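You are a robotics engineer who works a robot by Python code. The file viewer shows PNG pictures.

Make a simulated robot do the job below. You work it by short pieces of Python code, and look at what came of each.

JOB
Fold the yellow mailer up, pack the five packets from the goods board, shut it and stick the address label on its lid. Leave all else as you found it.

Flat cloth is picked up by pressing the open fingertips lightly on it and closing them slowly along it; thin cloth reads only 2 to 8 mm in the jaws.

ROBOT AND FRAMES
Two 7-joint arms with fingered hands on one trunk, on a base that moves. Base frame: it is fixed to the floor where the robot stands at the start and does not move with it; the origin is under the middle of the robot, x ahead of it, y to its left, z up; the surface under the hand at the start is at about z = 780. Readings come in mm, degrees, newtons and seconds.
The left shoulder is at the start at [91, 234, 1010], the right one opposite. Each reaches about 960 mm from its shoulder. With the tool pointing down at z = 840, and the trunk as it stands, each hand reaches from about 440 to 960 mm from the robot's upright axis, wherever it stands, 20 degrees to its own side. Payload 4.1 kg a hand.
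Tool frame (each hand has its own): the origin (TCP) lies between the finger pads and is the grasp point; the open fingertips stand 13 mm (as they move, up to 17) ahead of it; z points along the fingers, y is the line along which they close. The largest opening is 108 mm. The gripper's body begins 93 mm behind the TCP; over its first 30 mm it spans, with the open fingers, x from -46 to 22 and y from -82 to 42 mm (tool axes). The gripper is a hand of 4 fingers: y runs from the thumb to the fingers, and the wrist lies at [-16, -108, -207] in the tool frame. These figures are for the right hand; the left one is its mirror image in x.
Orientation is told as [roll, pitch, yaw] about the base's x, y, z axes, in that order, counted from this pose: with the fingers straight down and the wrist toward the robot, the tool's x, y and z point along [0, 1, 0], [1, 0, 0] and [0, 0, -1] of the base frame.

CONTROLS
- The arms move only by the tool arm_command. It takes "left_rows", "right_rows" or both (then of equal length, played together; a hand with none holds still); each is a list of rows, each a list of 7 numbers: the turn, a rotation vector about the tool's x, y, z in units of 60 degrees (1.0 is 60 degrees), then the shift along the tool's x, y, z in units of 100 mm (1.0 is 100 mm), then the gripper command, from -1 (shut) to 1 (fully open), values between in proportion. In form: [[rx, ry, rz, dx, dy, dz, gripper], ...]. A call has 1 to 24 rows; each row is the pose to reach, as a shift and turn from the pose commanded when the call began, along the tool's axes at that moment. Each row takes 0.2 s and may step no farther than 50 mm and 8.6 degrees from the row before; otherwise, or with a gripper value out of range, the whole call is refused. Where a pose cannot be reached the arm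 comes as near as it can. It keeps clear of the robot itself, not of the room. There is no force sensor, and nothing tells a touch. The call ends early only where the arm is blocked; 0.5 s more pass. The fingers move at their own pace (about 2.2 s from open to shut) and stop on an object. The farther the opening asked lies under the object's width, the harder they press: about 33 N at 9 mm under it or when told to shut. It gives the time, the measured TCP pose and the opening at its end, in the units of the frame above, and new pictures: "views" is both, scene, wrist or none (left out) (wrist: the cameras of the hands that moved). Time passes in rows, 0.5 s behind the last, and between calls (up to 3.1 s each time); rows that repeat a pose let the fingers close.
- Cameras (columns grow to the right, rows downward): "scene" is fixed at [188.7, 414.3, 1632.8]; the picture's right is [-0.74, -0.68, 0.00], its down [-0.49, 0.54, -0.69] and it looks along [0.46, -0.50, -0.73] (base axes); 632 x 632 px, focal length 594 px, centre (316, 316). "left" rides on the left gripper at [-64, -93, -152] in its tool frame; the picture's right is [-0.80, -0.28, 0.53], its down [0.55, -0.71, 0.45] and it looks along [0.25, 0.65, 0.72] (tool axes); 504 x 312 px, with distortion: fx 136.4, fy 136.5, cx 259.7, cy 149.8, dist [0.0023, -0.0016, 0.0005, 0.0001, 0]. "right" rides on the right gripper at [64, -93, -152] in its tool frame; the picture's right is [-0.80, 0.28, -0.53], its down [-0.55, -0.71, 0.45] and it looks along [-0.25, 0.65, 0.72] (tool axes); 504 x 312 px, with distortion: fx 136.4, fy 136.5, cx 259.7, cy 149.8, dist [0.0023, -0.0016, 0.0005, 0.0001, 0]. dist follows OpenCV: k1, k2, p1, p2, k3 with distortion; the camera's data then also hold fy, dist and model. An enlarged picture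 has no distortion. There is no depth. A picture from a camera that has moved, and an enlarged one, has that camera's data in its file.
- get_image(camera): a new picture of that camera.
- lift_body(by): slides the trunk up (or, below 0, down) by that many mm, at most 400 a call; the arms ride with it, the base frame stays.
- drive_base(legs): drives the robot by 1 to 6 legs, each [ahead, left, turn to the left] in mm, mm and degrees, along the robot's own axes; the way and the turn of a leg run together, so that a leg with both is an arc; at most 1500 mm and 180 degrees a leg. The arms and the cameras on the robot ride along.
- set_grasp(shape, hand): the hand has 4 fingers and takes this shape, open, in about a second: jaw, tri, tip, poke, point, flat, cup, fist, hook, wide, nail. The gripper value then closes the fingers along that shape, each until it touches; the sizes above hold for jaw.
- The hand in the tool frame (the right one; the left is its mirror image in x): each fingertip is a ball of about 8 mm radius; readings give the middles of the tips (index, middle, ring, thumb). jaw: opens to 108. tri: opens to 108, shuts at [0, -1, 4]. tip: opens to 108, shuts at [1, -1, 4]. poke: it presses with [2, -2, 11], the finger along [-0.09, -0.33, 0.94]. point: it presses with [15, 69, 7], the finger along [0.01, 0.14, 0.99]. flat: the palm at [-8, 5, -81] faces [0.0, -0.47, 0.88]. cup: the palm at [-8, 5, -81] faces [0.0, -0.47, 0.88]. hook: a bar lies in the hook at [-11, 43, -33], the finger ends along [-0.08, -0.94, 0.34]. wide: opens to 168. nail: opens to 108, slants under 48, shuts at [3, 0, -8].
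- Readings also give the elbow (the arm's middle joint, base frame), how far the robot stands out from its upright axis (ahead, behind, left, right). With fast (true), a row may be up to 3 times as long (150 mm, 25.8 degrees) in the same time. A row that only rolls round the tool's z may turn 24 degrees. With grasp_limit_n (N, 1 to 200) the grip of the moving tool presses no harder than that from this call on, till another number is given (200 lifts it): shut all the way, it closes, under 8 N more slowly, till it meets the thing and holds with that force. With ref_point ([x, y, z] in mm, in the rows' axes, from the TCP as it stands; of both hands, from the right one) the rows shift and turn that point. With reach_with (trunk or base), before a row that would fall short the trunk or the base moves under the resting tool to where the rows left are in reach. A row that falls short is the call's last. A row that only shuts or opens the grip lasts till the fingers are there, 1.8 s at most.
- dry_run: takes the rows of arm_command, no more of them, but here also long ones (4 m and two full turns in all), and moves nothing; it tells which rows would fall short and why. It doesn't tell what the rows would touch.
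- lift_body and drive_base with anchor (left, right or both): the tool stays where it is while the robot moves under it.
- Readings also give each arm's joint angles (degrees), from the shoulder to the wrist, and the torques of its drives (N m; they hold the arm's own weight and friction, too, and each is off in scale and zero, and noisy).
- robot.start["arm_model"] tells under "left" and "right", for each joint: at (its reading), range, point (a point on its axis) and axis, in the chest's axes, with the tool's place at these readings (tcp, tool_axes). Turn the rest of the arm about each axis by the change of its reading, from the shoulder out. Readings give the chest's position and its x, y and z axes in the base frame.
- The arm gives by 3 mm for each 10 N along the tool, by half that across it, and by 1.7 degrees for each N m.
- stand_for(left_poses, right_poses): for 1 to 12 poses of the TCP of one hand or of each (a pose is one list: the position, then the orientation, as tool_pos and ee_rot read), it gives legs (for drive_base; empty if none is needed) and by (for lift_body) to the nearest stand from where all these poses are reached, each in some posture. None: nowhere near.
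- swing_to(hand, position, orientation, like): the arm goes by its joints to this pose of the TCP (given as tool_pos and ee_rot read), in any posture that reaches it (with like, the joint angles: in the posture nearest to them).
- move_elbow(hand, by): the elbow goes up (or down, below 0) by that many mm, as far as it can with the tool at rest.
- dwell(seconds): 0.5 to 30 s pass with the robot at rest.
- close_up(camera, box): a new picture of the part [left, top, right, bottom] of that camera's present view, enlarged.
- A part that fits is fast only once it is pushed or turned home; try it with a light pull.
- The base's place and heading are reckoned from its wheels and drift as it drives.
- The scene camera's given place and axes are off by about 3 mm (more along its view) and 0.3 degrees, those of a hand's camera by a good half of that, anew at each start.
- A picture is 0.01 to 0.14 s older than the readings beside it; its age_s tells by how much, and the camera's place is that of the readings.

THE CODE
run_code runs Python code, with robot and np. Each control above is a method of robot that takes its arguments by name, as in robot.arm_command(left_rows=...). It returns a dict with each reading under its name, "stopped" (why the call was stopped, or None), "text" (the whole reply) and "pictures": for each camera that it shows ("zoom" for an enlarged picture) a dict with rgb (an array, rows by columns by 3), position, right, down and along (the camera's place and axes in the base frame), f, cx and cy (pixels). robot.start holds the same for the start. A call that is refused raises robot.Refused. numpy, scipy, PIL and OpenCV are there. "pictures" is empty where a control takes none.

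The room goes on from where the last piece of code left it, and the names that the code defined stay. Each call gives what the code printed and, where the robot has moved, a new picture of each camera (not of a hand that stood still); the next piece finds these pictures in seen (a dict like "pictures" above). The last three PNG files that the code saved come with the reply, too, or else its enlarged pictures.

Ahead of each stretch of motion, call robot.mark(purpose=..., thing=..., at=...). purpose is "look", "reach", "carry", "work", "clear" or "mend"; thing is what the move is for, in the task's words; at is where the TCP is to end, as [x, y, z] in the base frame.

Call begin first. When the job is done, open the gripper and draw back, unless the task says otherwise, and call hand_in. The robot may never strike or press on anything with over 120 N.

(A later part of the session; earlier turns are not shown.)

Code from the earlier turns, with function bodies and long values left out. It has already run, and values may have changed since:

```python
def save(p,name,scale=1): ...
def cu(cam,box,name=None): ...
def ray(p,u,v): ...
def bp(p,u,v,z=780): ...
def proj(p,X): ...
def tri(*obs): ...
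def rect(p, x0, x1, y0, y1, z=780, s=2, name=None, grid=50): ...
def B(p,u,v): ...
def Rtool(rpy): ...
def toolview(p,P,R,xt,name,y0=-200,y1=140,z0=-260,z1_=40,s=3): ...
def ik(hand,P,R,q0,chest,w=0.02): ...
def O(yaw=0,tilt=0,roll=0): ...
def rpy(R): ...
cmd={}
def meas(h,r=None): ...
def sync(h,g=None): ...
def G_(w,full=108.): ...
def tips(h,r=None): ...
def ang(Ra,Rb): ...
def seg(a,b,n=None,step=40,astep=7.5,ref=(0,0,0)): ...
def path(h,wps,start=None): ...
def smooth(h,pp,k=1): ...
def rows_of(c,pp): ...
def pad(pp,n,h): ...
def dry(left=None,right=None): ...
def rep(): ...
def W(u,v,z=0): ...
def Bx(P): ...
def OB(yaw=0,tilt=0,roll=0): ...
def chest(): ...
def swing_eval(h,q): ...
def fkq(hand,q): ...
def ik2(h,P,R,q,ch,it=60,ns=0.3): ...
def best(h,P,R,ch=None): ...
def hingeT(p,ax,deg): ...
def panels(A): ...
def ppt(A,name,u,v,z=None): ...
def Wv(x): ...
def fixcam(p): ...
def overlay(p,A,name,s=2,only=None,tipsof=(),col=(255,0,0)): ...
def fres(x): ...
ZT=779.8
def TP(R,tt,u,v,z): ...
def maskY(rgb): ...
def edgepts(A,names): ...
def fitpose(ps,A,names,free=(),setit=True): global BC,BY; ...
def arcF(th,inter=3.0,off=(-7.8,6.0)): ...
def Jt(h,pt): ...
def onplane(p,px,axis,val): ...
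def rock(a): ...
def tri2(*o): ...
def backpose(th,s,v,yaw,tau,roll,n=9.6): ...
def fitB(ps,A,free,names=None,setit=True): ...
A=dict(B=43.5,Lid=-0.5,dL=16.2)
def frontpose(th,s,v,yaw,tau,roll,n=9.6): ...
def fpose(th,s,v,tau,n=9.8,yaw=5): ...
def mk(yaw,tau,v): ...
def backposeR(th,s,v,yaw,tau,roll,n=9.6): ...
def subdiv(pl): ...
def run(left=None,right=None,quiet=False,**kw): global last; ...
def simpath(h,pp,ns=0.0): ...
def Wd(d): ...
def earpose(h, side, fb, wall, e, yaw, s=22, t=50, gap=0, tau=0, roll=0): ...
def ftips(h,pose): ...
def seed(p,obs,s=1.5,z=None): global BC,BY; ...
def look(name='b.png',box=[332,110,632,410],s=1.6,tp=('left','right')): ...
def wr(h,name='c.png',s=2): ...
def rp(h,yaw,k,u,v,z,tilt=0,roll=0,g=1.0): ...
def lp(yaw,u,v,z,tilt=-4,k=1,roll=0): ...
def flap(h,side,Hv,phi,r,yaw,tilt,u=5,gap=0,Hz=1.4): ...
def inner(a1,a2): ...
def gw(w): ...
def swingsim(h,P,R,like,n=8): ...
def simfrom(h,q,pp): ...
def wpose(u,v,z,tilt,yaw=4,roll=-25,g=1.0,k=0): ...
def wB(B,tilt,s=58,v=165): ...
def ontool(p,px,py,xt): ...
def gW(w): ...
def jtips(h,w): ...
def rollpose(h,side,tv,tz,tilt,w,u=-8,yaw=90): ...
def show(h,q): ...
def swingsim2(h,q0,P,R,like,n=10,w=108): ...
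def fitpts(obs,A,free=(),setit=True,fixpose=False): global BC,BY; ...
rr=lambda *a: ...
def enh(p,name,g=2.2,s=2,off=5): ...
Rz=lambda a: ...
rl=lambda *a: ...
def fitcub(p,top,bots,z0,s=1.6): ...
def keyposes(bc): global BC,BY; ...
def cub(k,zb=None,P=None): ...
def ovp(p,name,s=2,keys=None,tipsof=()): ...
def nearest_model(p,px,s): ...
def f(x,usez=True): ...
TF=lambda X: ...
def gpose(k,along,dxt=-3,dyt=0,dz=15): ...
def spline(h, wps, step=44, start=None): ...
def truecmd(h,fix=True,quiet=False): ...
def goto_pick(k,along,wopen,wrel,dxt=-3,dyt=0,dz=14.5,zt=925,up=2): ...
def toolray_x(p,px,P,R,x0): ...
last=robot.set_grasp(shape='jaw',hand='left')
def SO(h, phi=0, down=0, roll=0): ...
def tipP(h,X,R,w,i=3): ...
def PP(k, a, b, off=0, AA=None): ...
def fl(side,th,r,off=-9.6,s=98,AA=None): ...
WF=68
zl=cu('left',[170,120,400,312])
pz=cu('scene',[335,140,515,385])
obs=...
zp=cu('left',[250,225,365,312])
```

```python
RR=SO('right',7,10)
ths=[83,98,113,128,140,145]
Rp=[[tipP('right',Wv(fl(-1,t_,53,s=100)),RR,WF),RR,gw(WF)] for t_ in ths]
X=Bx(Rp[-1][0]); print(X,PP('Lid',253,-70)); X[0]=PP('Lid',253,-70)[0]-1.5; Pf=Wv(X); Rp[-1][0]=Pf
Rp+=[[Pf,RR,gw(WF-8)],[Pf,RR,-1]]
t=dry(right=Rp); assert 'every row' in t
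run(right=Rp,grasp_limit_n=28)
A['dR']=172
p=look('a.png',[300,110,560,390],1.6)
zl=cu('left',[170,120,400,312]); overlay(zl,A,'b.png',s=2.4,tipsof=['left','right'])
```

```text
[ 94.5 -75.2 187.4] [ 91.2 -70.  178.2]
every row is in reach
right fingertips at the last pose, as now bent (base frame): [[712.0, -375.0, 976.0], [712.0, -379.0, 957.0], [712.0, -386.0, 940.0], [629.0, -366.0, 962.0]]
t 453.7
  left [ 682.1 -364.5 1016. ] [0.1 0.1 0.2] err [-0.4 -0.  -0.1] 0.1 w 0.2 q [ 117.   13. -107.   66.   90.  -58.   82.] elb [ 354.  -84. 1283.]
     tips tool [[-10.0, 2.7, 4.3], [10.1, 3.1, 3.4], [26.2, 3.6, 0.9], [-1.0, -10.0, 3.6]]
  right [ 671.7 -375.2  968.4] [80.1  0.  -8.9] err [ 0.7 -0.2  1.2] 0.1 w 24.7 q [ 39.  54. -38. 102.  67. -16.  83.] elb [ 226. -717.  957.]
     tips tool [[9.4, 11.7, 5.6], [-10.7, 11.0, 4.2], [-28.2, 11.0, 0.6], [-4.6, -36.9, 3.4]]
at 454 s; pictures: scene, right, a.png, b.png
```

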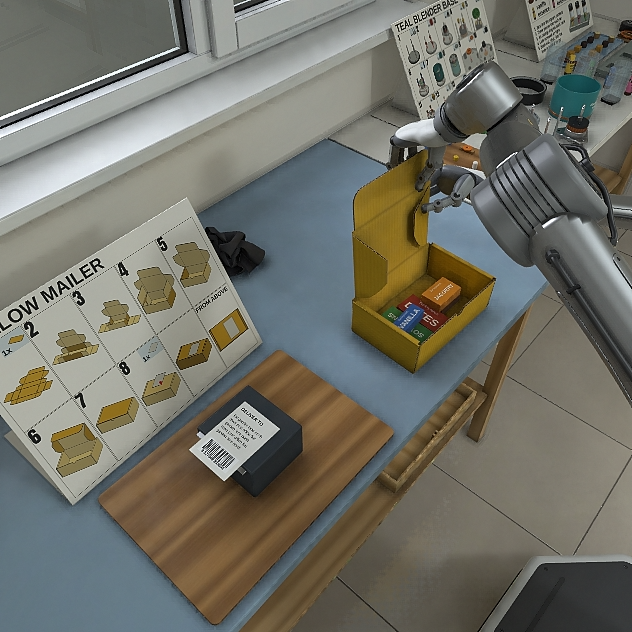

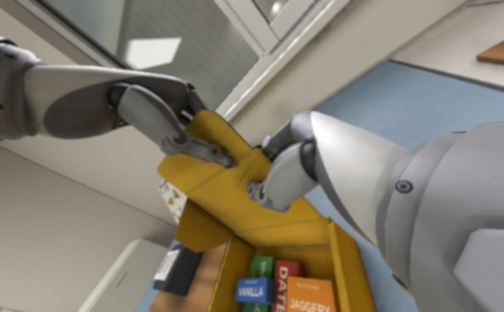

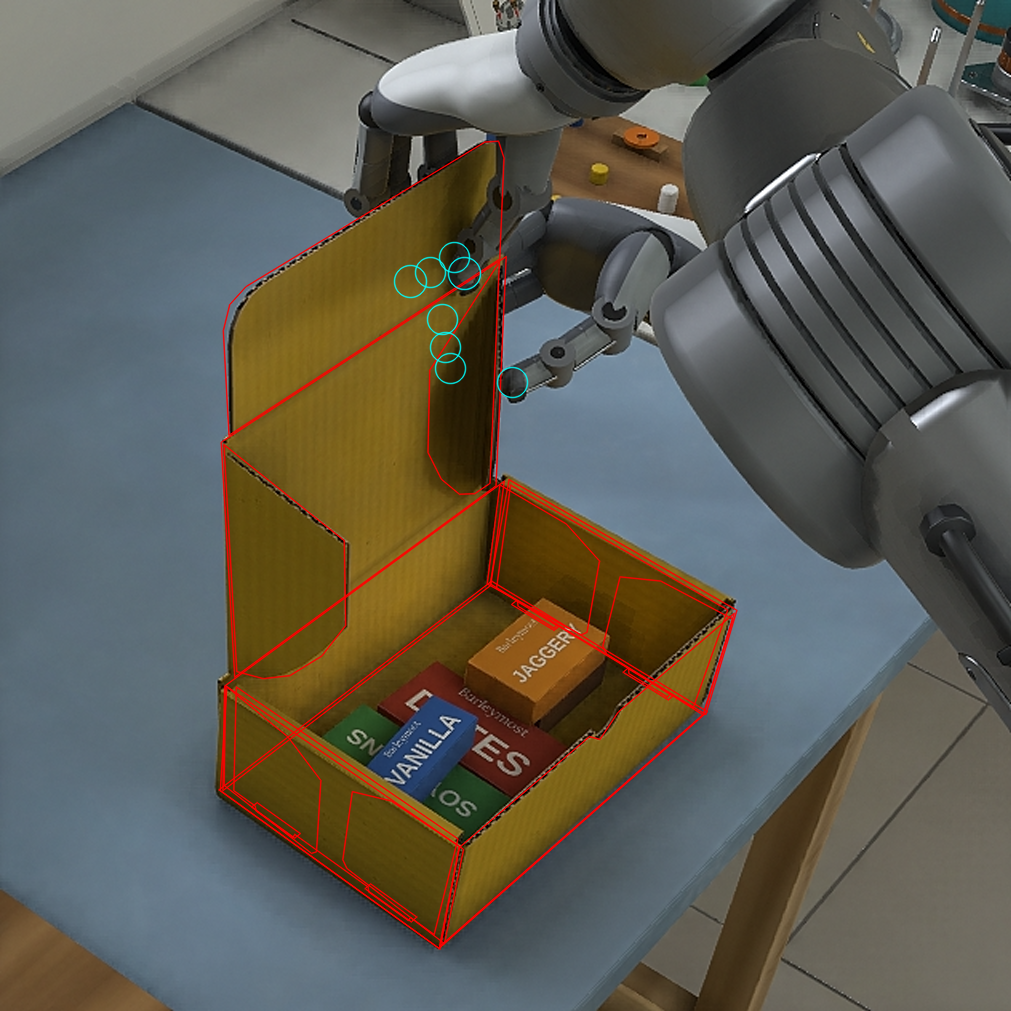

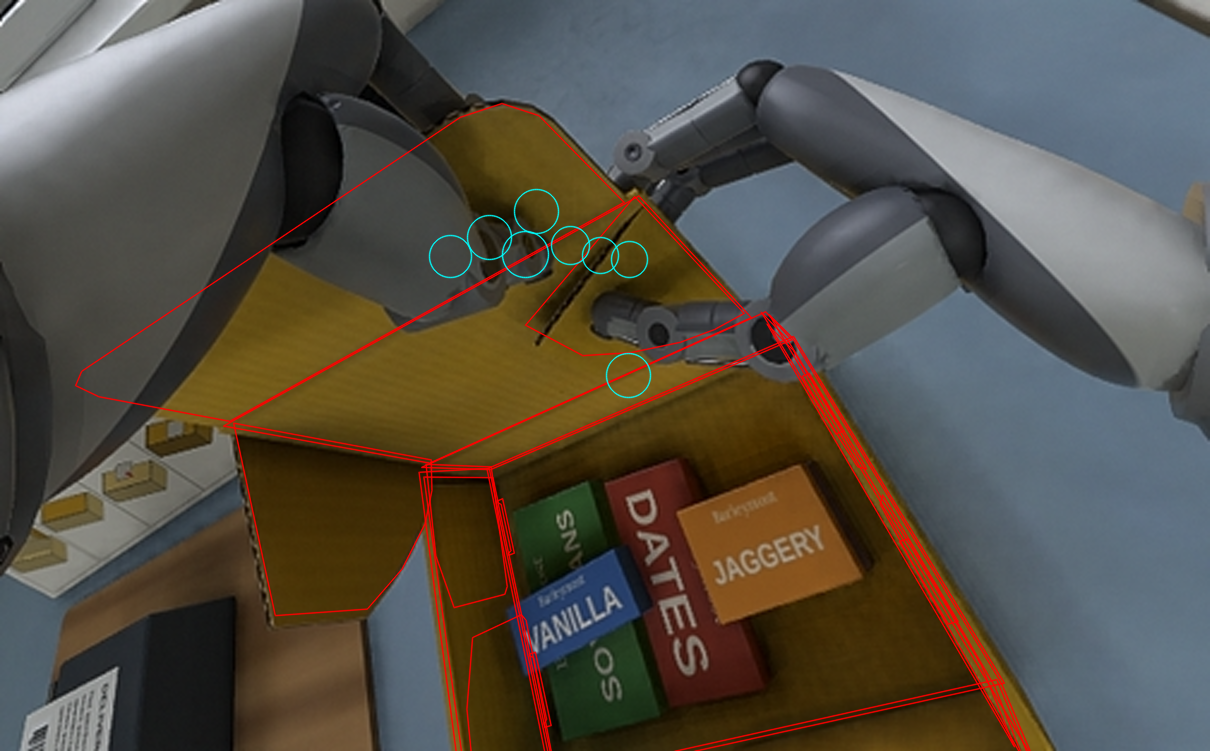

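```python
pz=cu('scene',[335,140,515,385]); overlay(pz,A,'a.png',s=2)
zl=cu('left',[170,120,400,312]); overlay(zl,A,'b.png',s=2.4)
r_=robot.get_image(camera='right'); print({k:r_[k] for k in r_ if 'right_finger' in k or 'right_gripper' in k or k=='time'})
```

```text
{}
at 454 s; pictures: a.png, b.png
```

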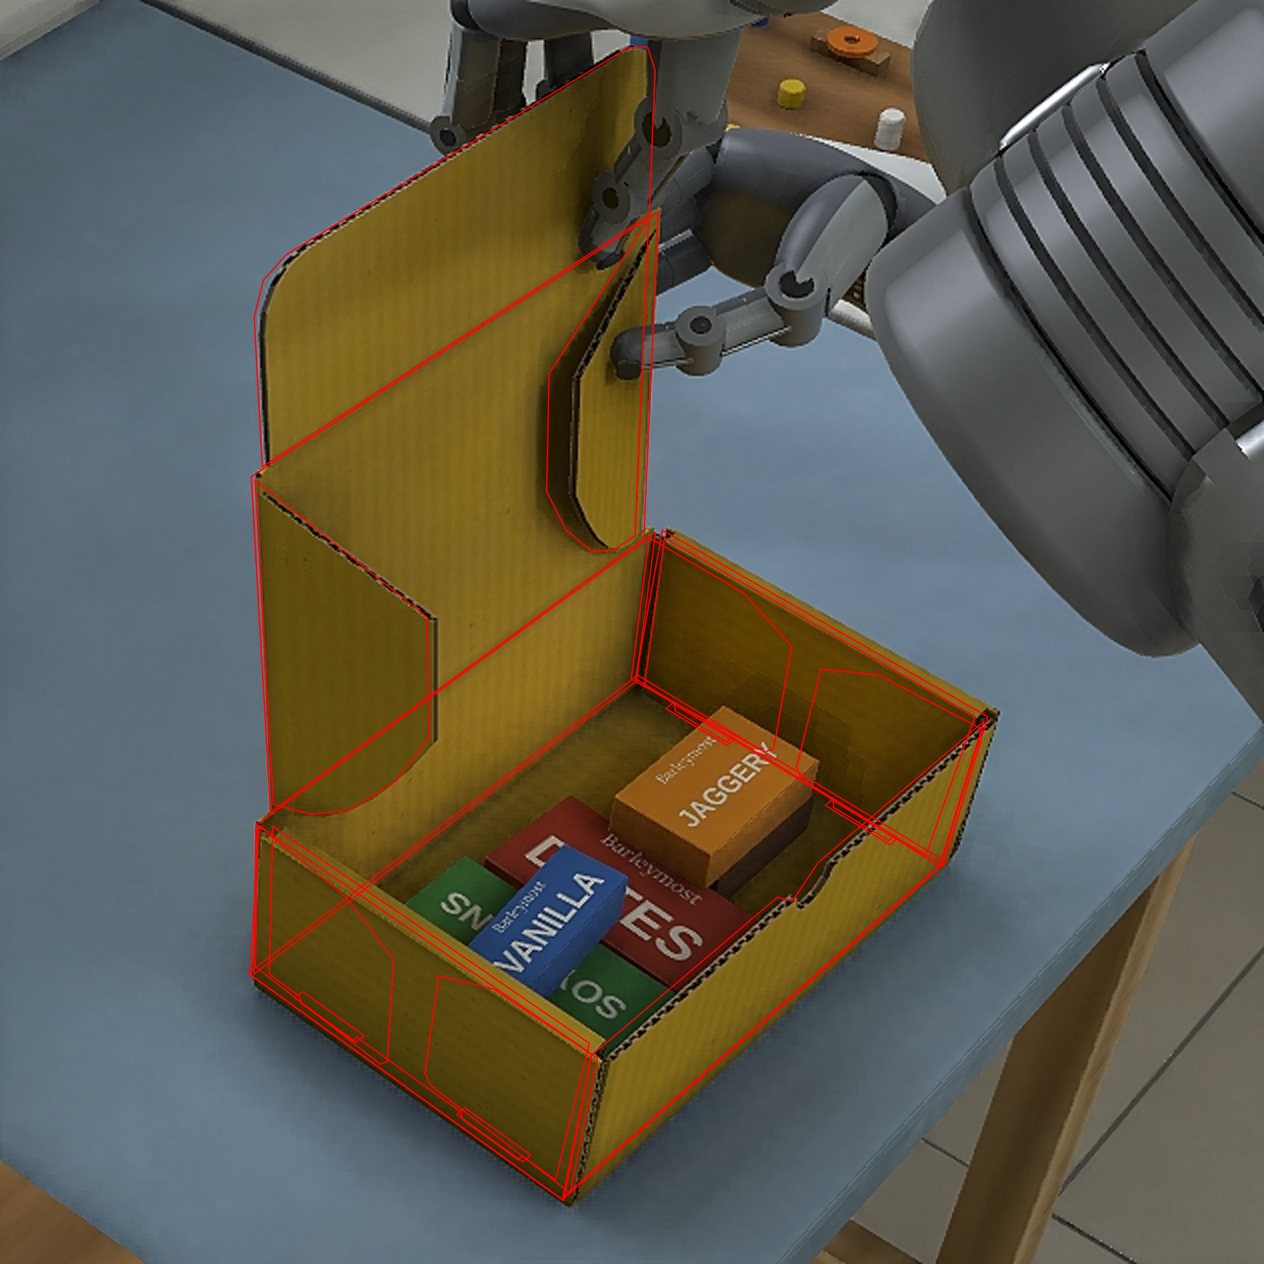

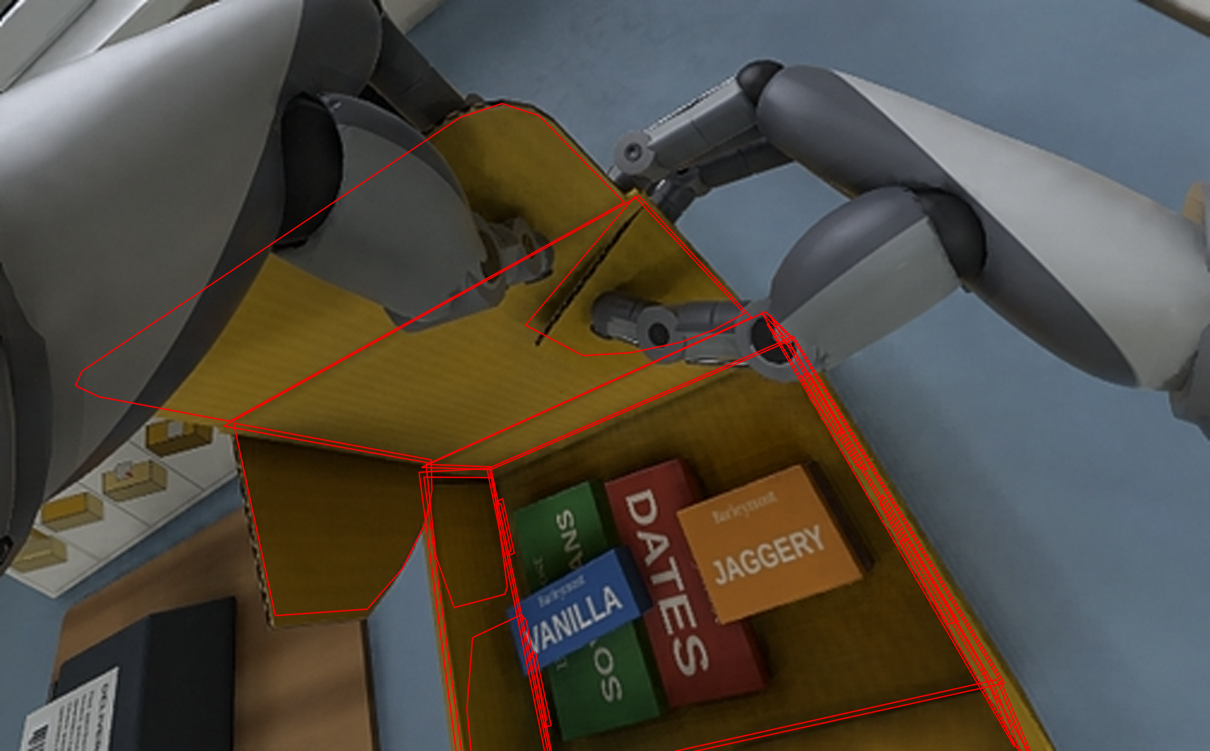

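```python
obs=[(pz,'F',(-152,115),(605,1060),2),(pz,'F',(-152,-115),(994,720),2),(pz,'B',(152,115),(261,822),2),(pz,'Lid',(296,107.4),(258,472),2),
(pz,'dR',(265.3,-175.2),(577,374),2),(pz,'dL',(265.3,175.2),(436,619),2),(pz,'dL',(215.5,175.4),(436,740),2),(pz,'dR',(215.5,-175.4),(573,495),2),(pz,'oL',(-75,117.3,0),(568,1205),2),(pz,'oL',(75,117.3,0),(254,982),2),
(zl,'dL',(265.3,175.2),(272,625),2.4),(zl,'Lid',(296,-107.4),(636,193),2.4),(zl,'dR',(265.3,-175.2),(538,344),2.4)]
fitpts(obs,A,['dL','dR','B','Lid'])
def tk(T,r,v=10,off=-9.6,AA=None):
    a=dict(AA or A); a['T']=T
    return PP('T',296.5+r,v,off,a)
WT=58
P,R,_=cmd['left']; L0=[P+[0,0,0],R,gw(WT)]
Xs=tk(-9,53); Ps=tipP('left',Wv(Xs),OB(0),WT); print(Xs,Bx(Ps))
Lp=spline('left',[(W(100,-30,300),None,None,20),(W(104,0,322),OB(0),None,12),(Wv([Bx(Ps)[0],Bx(Ps)[1],322]),None,None,14),(Ps,None,None)],step=30,start=L0)
for a_ in Lp: print(Bx(a_[0]+jtips('left',WT)@a_[1].T)[[1,3]].round(0).tolist())
print(PP('T',368,0))
t=dry(left=Lp); assert 'every row' in t
```

```text
pose [ 581.7 -299.    -1.5] {'dL': 94.8, 'dR': 166.3, 'B': 87.4, 'Lid': -4.7}
[[0.4, -0.8], [-0.0, 0.2], [0.3, 0.9], [-0.6, 1.3], [-0.5, 1.7], [-0.9, 0.2], [-0.2, 0.3], [-0.0, 0.6], [0.6, -0.1], [-0.3, -1.0], [1.1, -0.5], [2.1, -0.3], [-0.3, 0.2]]
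[121.2  10.  269.5] [158.    6.7 272. ]
[[138.0, -38.0, 258.0], [65.0, -47.0, 260.0]]
[[137.0, -25.0, 284.0], [64.0, -34.0, 285.0]]
[[138.0, -6.0, 306.0], [65.0, -14.0, 307.0]]
[[152.0, 11.0, 318.0], [79.0, 5.0, 319.0]]
[[181.0, 15.0, 318.0], [108.0, 8.0, 319.0]]
[[195.0, 17.0, 297.0], [121.0, 10.0, 299.0]]
[[195.0, 17.0, 277.0], [121.0, 10.0, 278.0]]
[[195.0, 17.0, 268.0], [121.0, 10.0, 270.0]]
[106.2   0.  292.3]
every row is in reach
left fingertips at the last pose, as now bent (base frame): [[742.0, -305.0, 1048.0], [743.0, -287.0, 1048.0], [745.0, -269.0, 1052.0], [730.0, -297.0, 1049.0]]
at 454 s; pictures: scene
```

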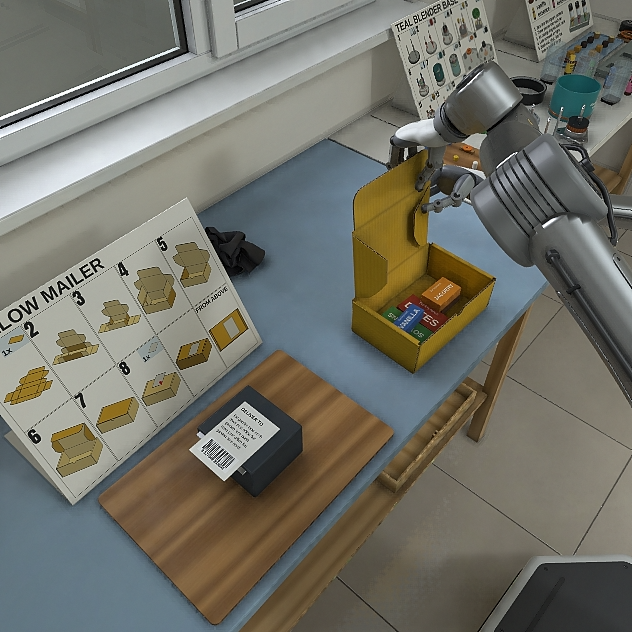

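```python
Xs=tk(-14,54); Ps=tipP('left',Wv(Xs),OB(0),WT)
Lp=spline('left',[(W(100,-30,300),None,None,20),(W(104,0,323),OB(0),None,12),(Wv([Bx(Ps)[0],Bx(Ps)[1],323]),None,None,14),(Ps,None,None)],step=30,start=L0)
robot.mark(purpose='reach',thing='tuck flap of the mailer',at=Ps.round(0).tolist())
run(left=[L0],quiet=True); print(last['left_gripper_width'],last['left_fingertips'],last['right_fingertips'])
assert last['left_gripper_width']>48
run(left=Lp)
pz=cu('scene',[335,120,515,385]); overlay(pz,A,'a.png',s=1.8,tipsof=['left','right'])
zr=cu('right',[60,60,380,312]); overlay(zr,A,'b.png',s=2.4,tipsof=['left','right'])
```

```text
57.5 [[-7.7, 35.9, 3.8], [8.8, 35.8, 3.7], [28.6, 37.3, 0.3], [4.1, -37.2, 3.1]] [[8.1, 3.1, 3.1], [-8.3, 1.8, 2.3], [-27.9, 2.9, -1.8], [0.1, -16.1, 0.3]]
t 458.6
  left [ 745.8 -296.7 1050.5] [ 0.1 -0.1 -1.5] err [ 1.5 -0.1  0. ] 0.1 w 57.5 q [ 114.   16. -105.   55.   95.  -58.   64.] elb [ 364.  -57. 1269.]
     tips tool [[-7.7, 35.9, 3.8], [8.8, 35.8, 3.7], [28.6, 37.3, 0.3], [4.1, -37.2, 3.1]]
  right [ 669.7 -375.6  970.3] [80.1  0.1 -8.8] err [-1.3 -0.6  3.1] 0.2 w 2.6 q [ 39.  54. -38. 103.  67. -17.  84.] elb [ 226. -717.  957.]
     tips tool [[8.6, -0.6, 3.0], [-10.1, -1.2, 4.3], [-28.1, 0.6, -2.3], [-0.2, -18.2, 1.0]]
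at 459 s; pictures: scene, right, left, a.png, b.png
```

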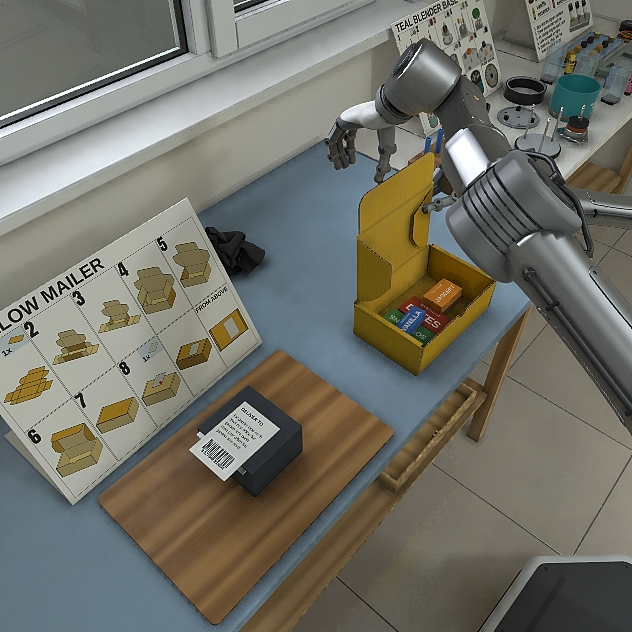

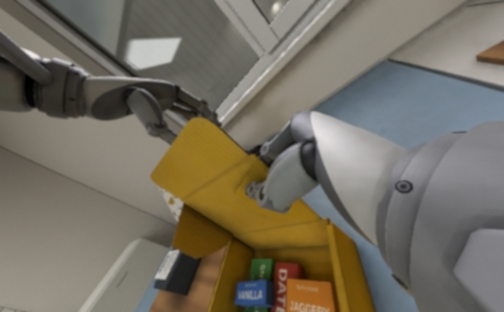

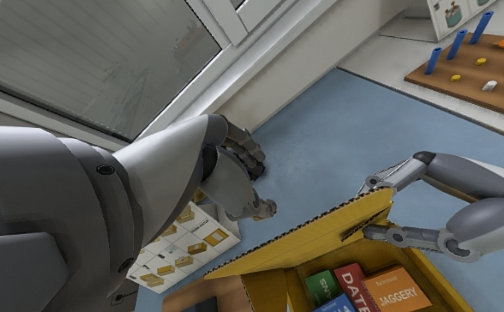

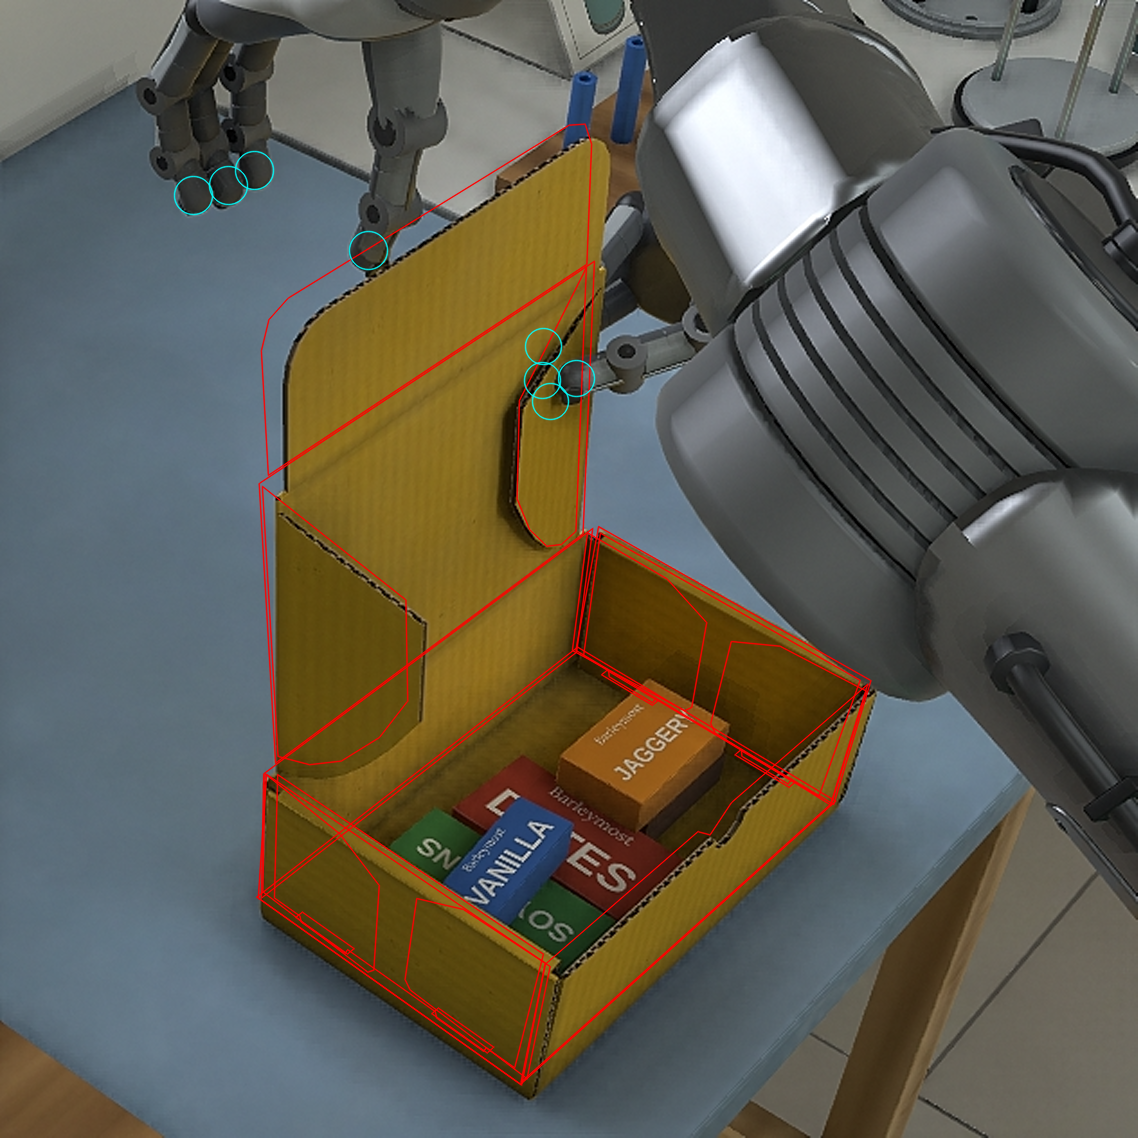

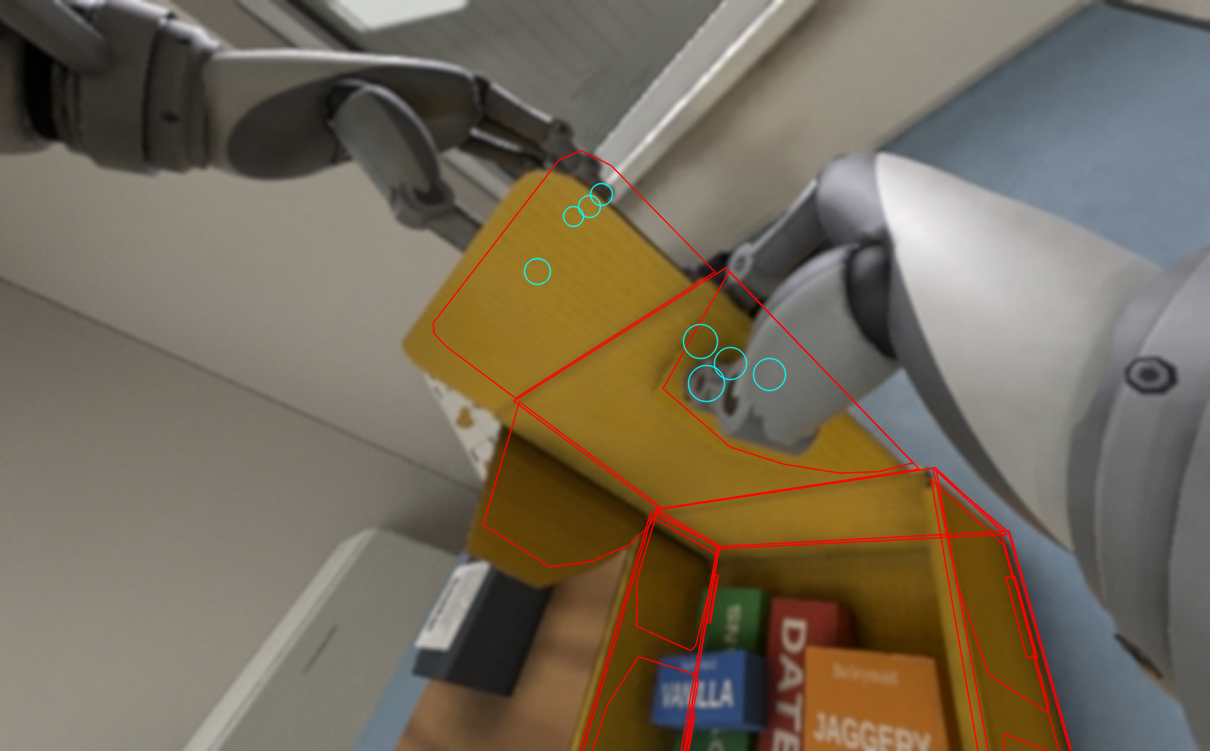

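```python
obs=[(pz,'F',(-152,115),(560,975),1.8),(pz,'F',(-152,-115),(871,691),1.8),(pz,'B',(152,115),(270,785),1.8),(pz,'Lid',(296,107.4),(278,496),1.8),(pz,'Lid',(296,-107.4),(604,267),1.8),
(pz,'dR',(265.3,-175.2),(519,402),1.8),(pz,'dL',(265.3,175.2),(426,624),1.8),(pz,'dL',(215.5,175.4),(423,720),1.8),(pz,'dR',(215.5,-175.4),(513,503),1.8),(pz,'oL',(-75,117.3,0),(531,1099),1.8),(pz,'oL',(75,117.3,0),(263,914),1.8),
(zr,'dL',(265.3,175.2),(466,552),2.4),(zr,'Lid',(296,107.4),(503,420),2.4)]
fitpts(obs,A,['dL','dR','B','Lid'])
overlay(pz,A,'a.png',s=1.5,tipsof=['left','right']); overlay(zr,A,'b.png',s=2,tipsof=['left','right'])
print(Bx(tips('right')).round(1),PP('Lid',262,-70),Bx(tips('left')).round(1),tk(0,54))
```

```text
pose [ 576.9 -297.8   -0.4] {'dL': 94.3, 'dR': 173.5, 'B': 88.7, 'Lid': -4.1}
[[0.8, -0.0], [1.9, -1.4], [0.8, 0.1], [-0.4, 1.4], [0.4, 1.4], [-0.5, 2.6], [-0.5, -0.4], [-0.1, 0.8], [-0.2, 0.7], [0.0, -0.7], [-0.6, -0.8], [1.8, -0.2], [-1.5, -1.8]]
[[ 93.4 -72.7 198.5]
 [ 92.5 -74.6 179.8]
 [ 92.8 -84.3 163.2]
 [ 75.4 -73.6 190.2]] [ 87.2 -70.  187.6] [[204.6  -6.2 266.9]
 [204.8  10.3 267.1]
 [206.7  30.1 270.5]
 [131.8   7.  267.5]] [105.   10.  274.8]
at 459 s; pictures: a.png, b.png
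```

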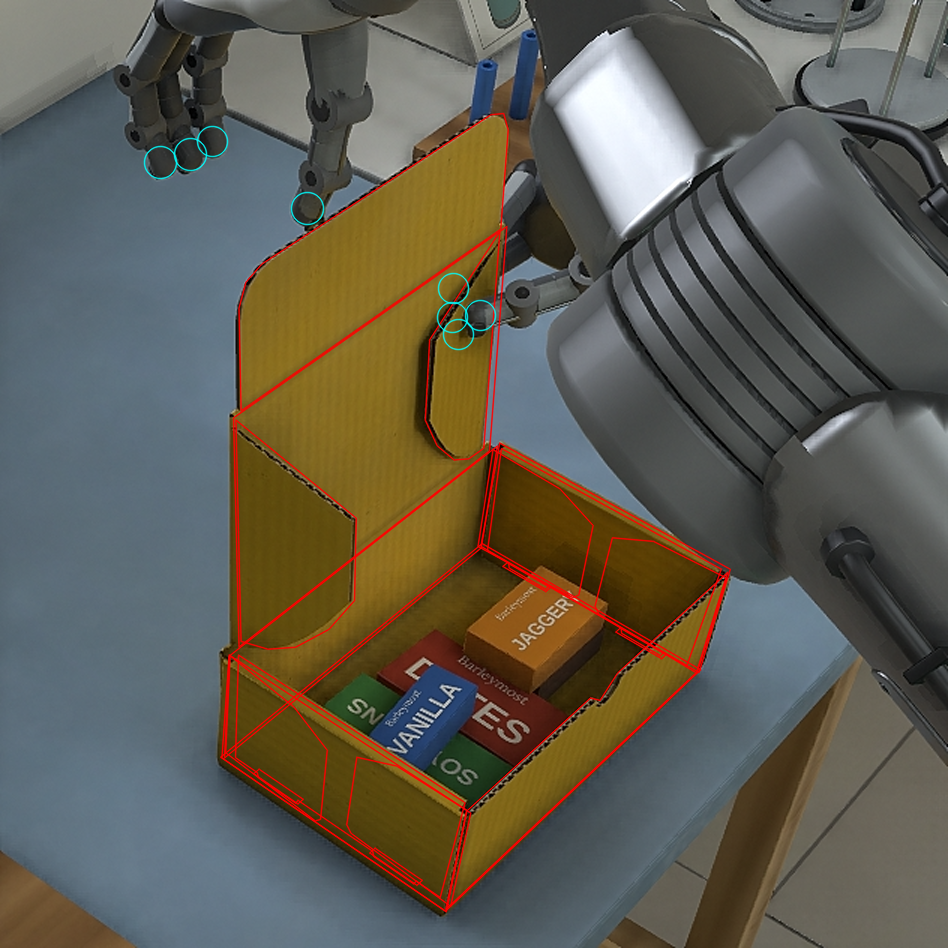

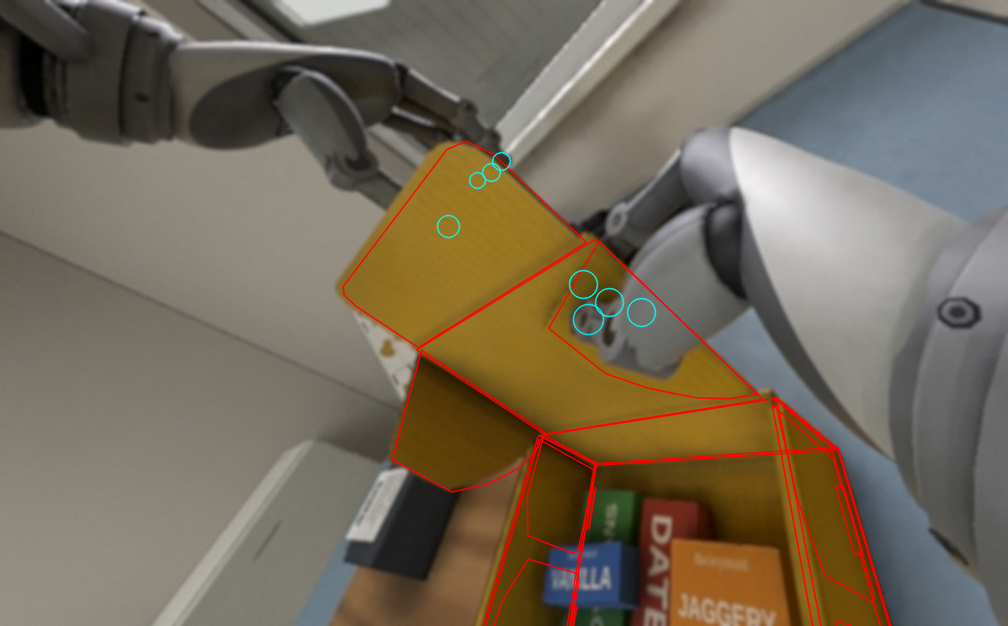

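```python
RT=OB(0)
key=[(-9,-25),(-3,-45),(5,-48),(13,-48),(21,-48),(29,-48),(37,-48),(46,-46),(56,-42),(68,-36)]
Lp=[[tipP('left',Wv(tk(T,55,v)),RT,WT),RT,gw(WT)] for T,v in key]
t=dry(left=Lp); assert 'every row' in t
robot.mark(purpose='work',thing='tuck flap of the mailer',at=tipP('left',Wv(tk(105,50,-15)),RT,WT).round(0).tolist())
run(left=Lp)
A['T']=68
pz=cu('scene',[335,120,515,385]); overlay(pz,A,'a.png',s=1.8,tipsof=['left','right'])
zr=cu('right',[60,60,380,312]); overlay(zr,A,'b.png',s=2.4,tipsof=['left','right'])
```

```text
every row is in reach
left fingertips at the last pose, as now bent (base frame): [[695.0, -346.0, 1034.0], [695.0, -329.0, 1034.0], [697.0, -310.0, 1038.0], [622.0, -333.0, 1035.0]]
t 461.1
  left [ 659.3 -338.7 1041.2] [ 0.  -0.3 -0.3] err [-0.1 -1.1  3.1] 0.3 w 56.8 q [ 121.   20. -108.   77.   90.  -58.   86.] elb [ 345.  -46. 1320.]
     tips tool [[-7.7, 35.9, 3.8], [8.8, 35.8, 3.7], [28.6, 37.3, 0.3], [2.8, -33.6, 1.3]]
  right [ 668.5 -373.8  970.3] [80.2  0.  -8.6] err [-2.5  1.2  3.1] 0.4 w 0.5 q [ 39.  54. -38. 103.  67. -16.  83.] elb [ 226. -717.  957.]
     tips tool [[10.4, -2.3, 4.0], [-9.3, -0.3, 4.2], [-27.1, 2.3, -2.1], [-1.1, -19.1, 2.3]]
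at 462 s; pictures: scene, left, a.png, b.png
```

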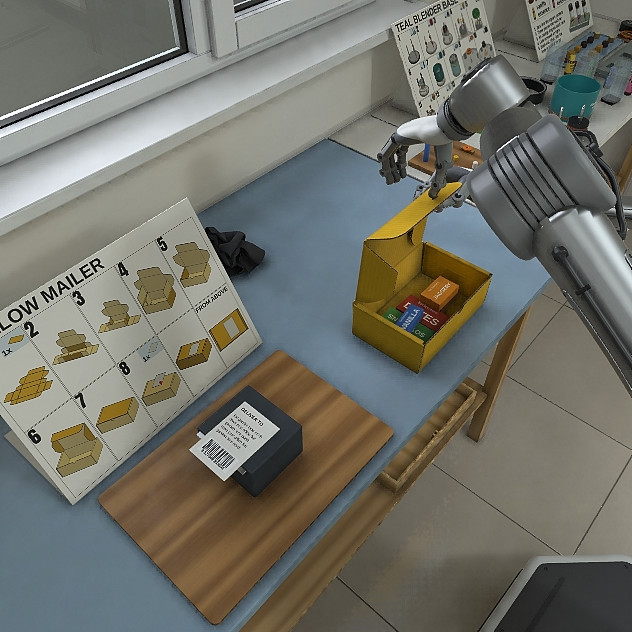

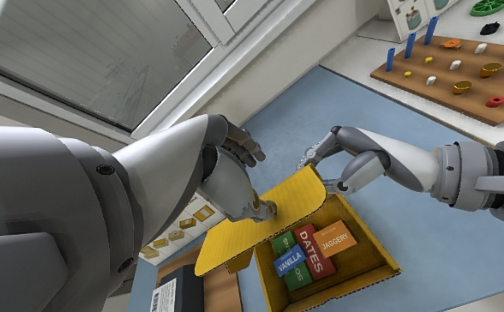

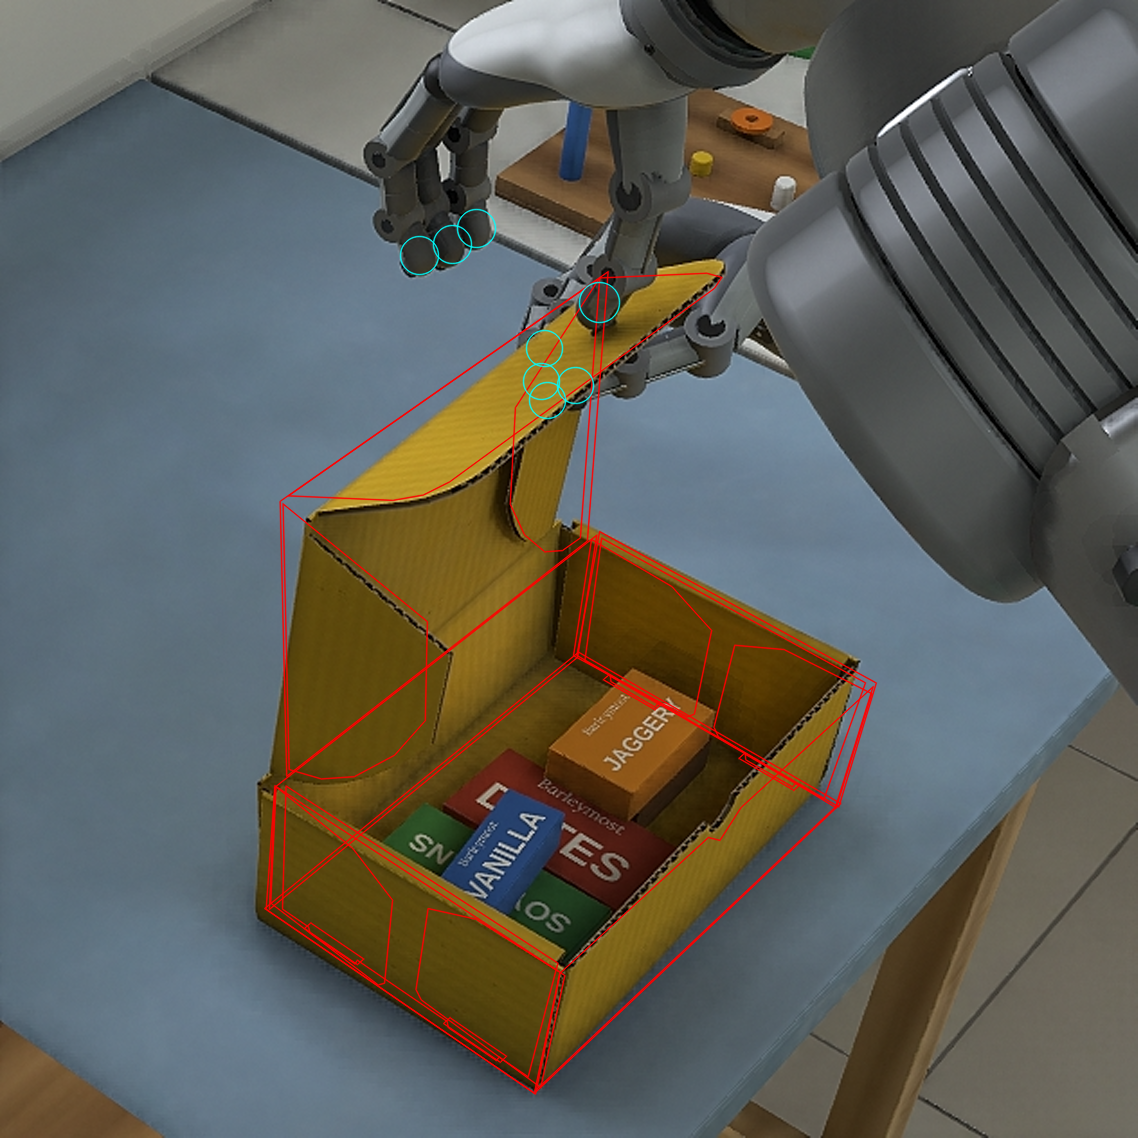

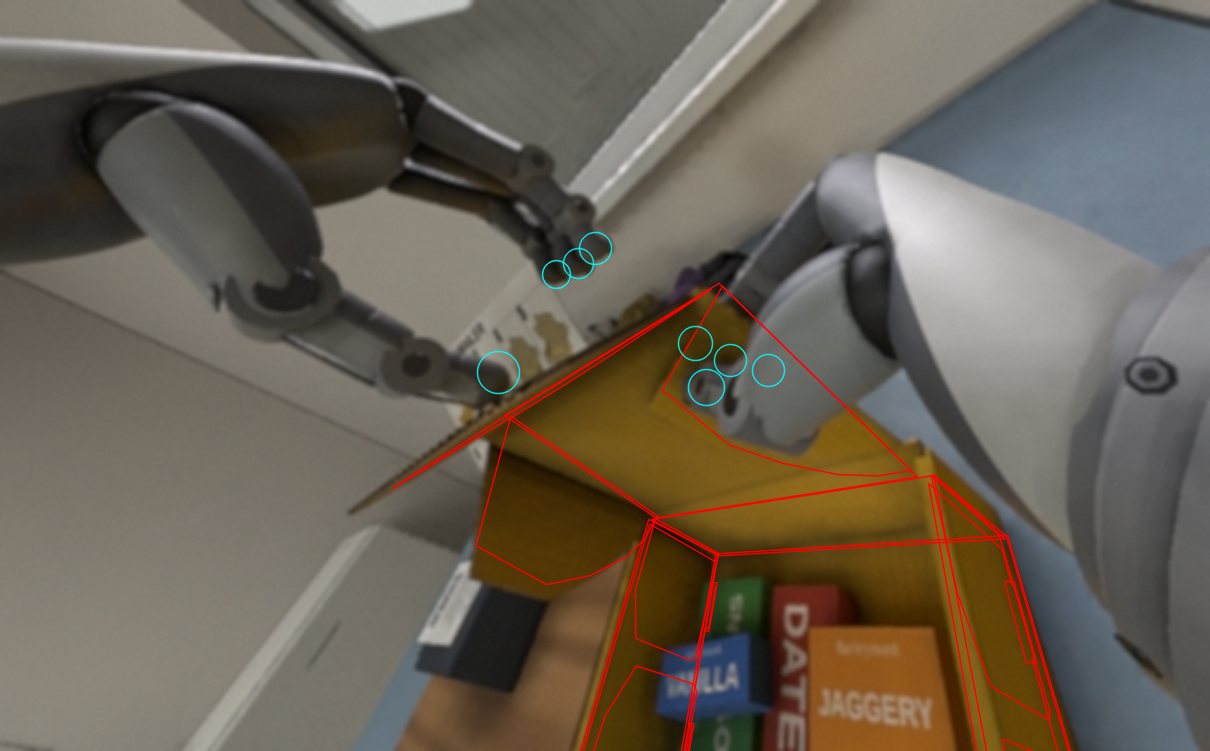

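```python
zl=cu('left',[180,150,420,312]); overlay(zl,A,'b.png',s=2.4,only=['zz'])
obs=[(pz,'F',(-152,115),(565,968),1.8),(pz,'F',(-152,-115),(853,668),1.8),(pz,'B',(152,115),(264,782),1.8),(pz,'Lid',(296,107.4),(308,521),1.8),
(pz,'dL',(265.3,175.2),(451,654),1.8),(pz,'dL',(215.5,175.4),(433,746),1.8),(pz,'oL',(-75,117.3,0),(535,1093),1.8),(pz,'oL',(75,117.3,0),(257,917),1.8),(pz,'B',(152,-115),(563,526),1.8),
(pz,'T',(364,-97),(723,266),1.8),(zr,'dL',(265.3,175.2),(472,578),2.4),(zr,'T',(364,97),(350,513),2.4)]
fitpts(obs,A,['dL','T','B','Lid'])
overlay(pz,A,'a.png',s=1.5,tipsof=['left','right']); overlay(zl,A,'b.png',s=2.4,tipsof=['left','right'])
print(Bx(tips('right')).round(1),PP('Lid',262,-70),Bx(tips('left')).round(1),tk(A['T'],50,-36))
```

```text
pose [ 584.2 -297.5    2.9] {'dL': 95.0, 'T': 55.2, 'B': 88.5, 'Lid': 3.8}
[[0.8, -0.0], [-0.1, 0.2], [-0.2, 3.4], [-1.1, 1.3], [0.0, 0.9], [0.7, 0.2], [0.5, -0.9], [-1.1, 0.1], [0.2, -0.4], [2.1, 0.2], [1.0, 1.0], [5.4, -2.4]]
[[ 79.2 -74.5 200.1]
 [ 80.5 -77.9 180.6]
 [ 81.2 -87.5 164.2]
 [ 62.  -74.7 189. ]] [ 72.7 -70.  188. ] [[108.3 -54.7 257.8]
 [109.2 -38.2 257.9]
 [111.8 -18.5 261.3]
 [ 39.5 -40.3 259.9]] [ 34.2 -36.  257.3]
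at 462 s; pictures: a.png, b.png
```

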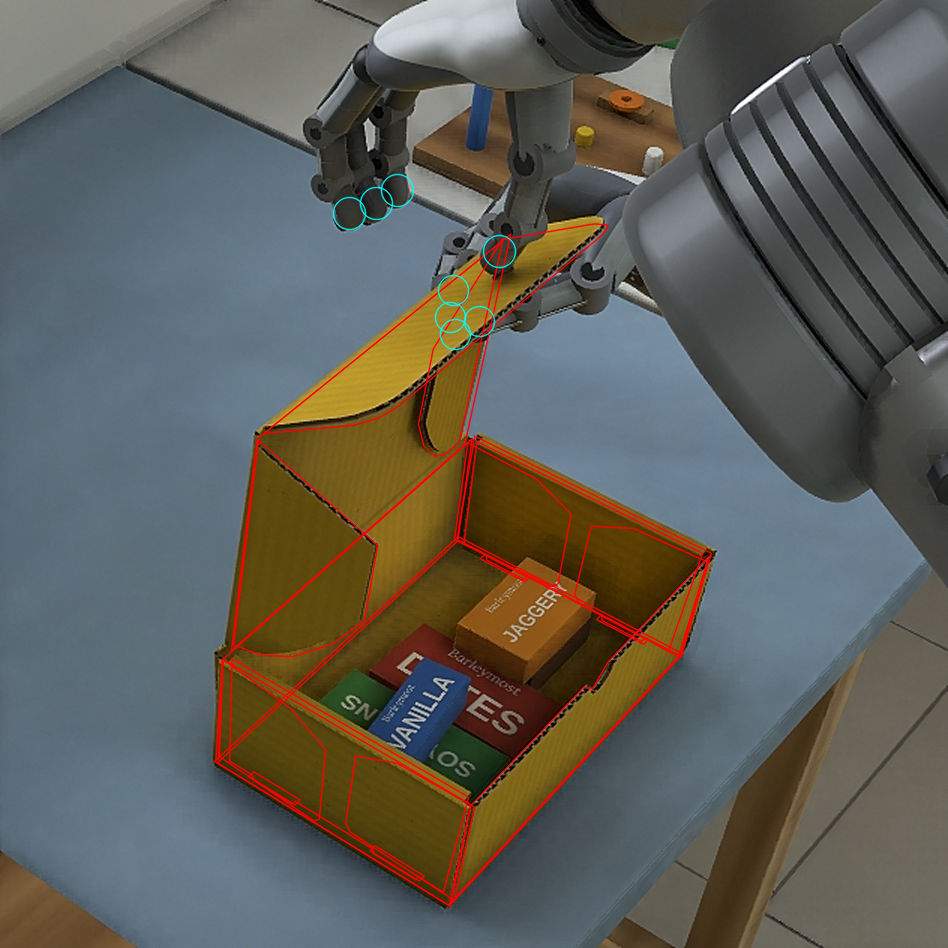

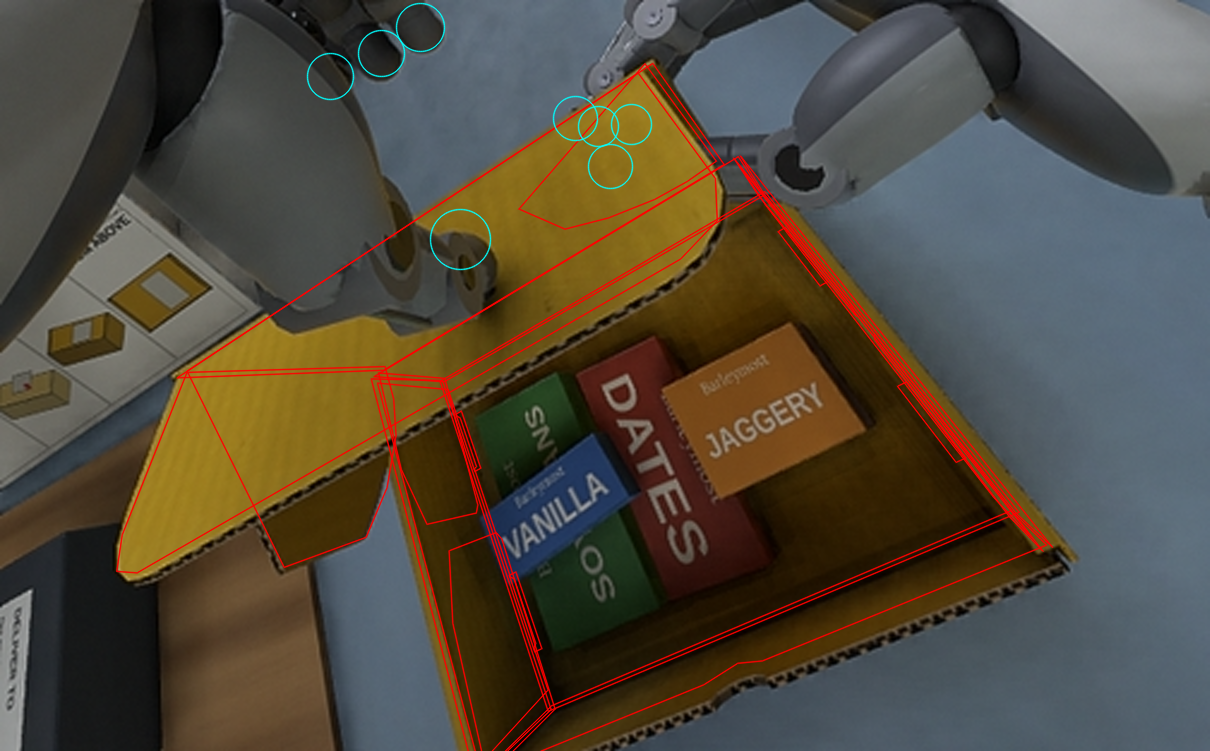

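```python
pz=cu('scene',[335,120,515,385]); overlay(pz,A,'a.png',s=1.8)
zr=cu('right',[60,60,380,312]); overlay(zr,A,'b.png',s=2.4)
zl=cu('left',[180,150,420,312]); overlay(zl,A,'c.png',s=2.4)
```

```text
at 462 s; pictures: a.png, b.png, c.png
```

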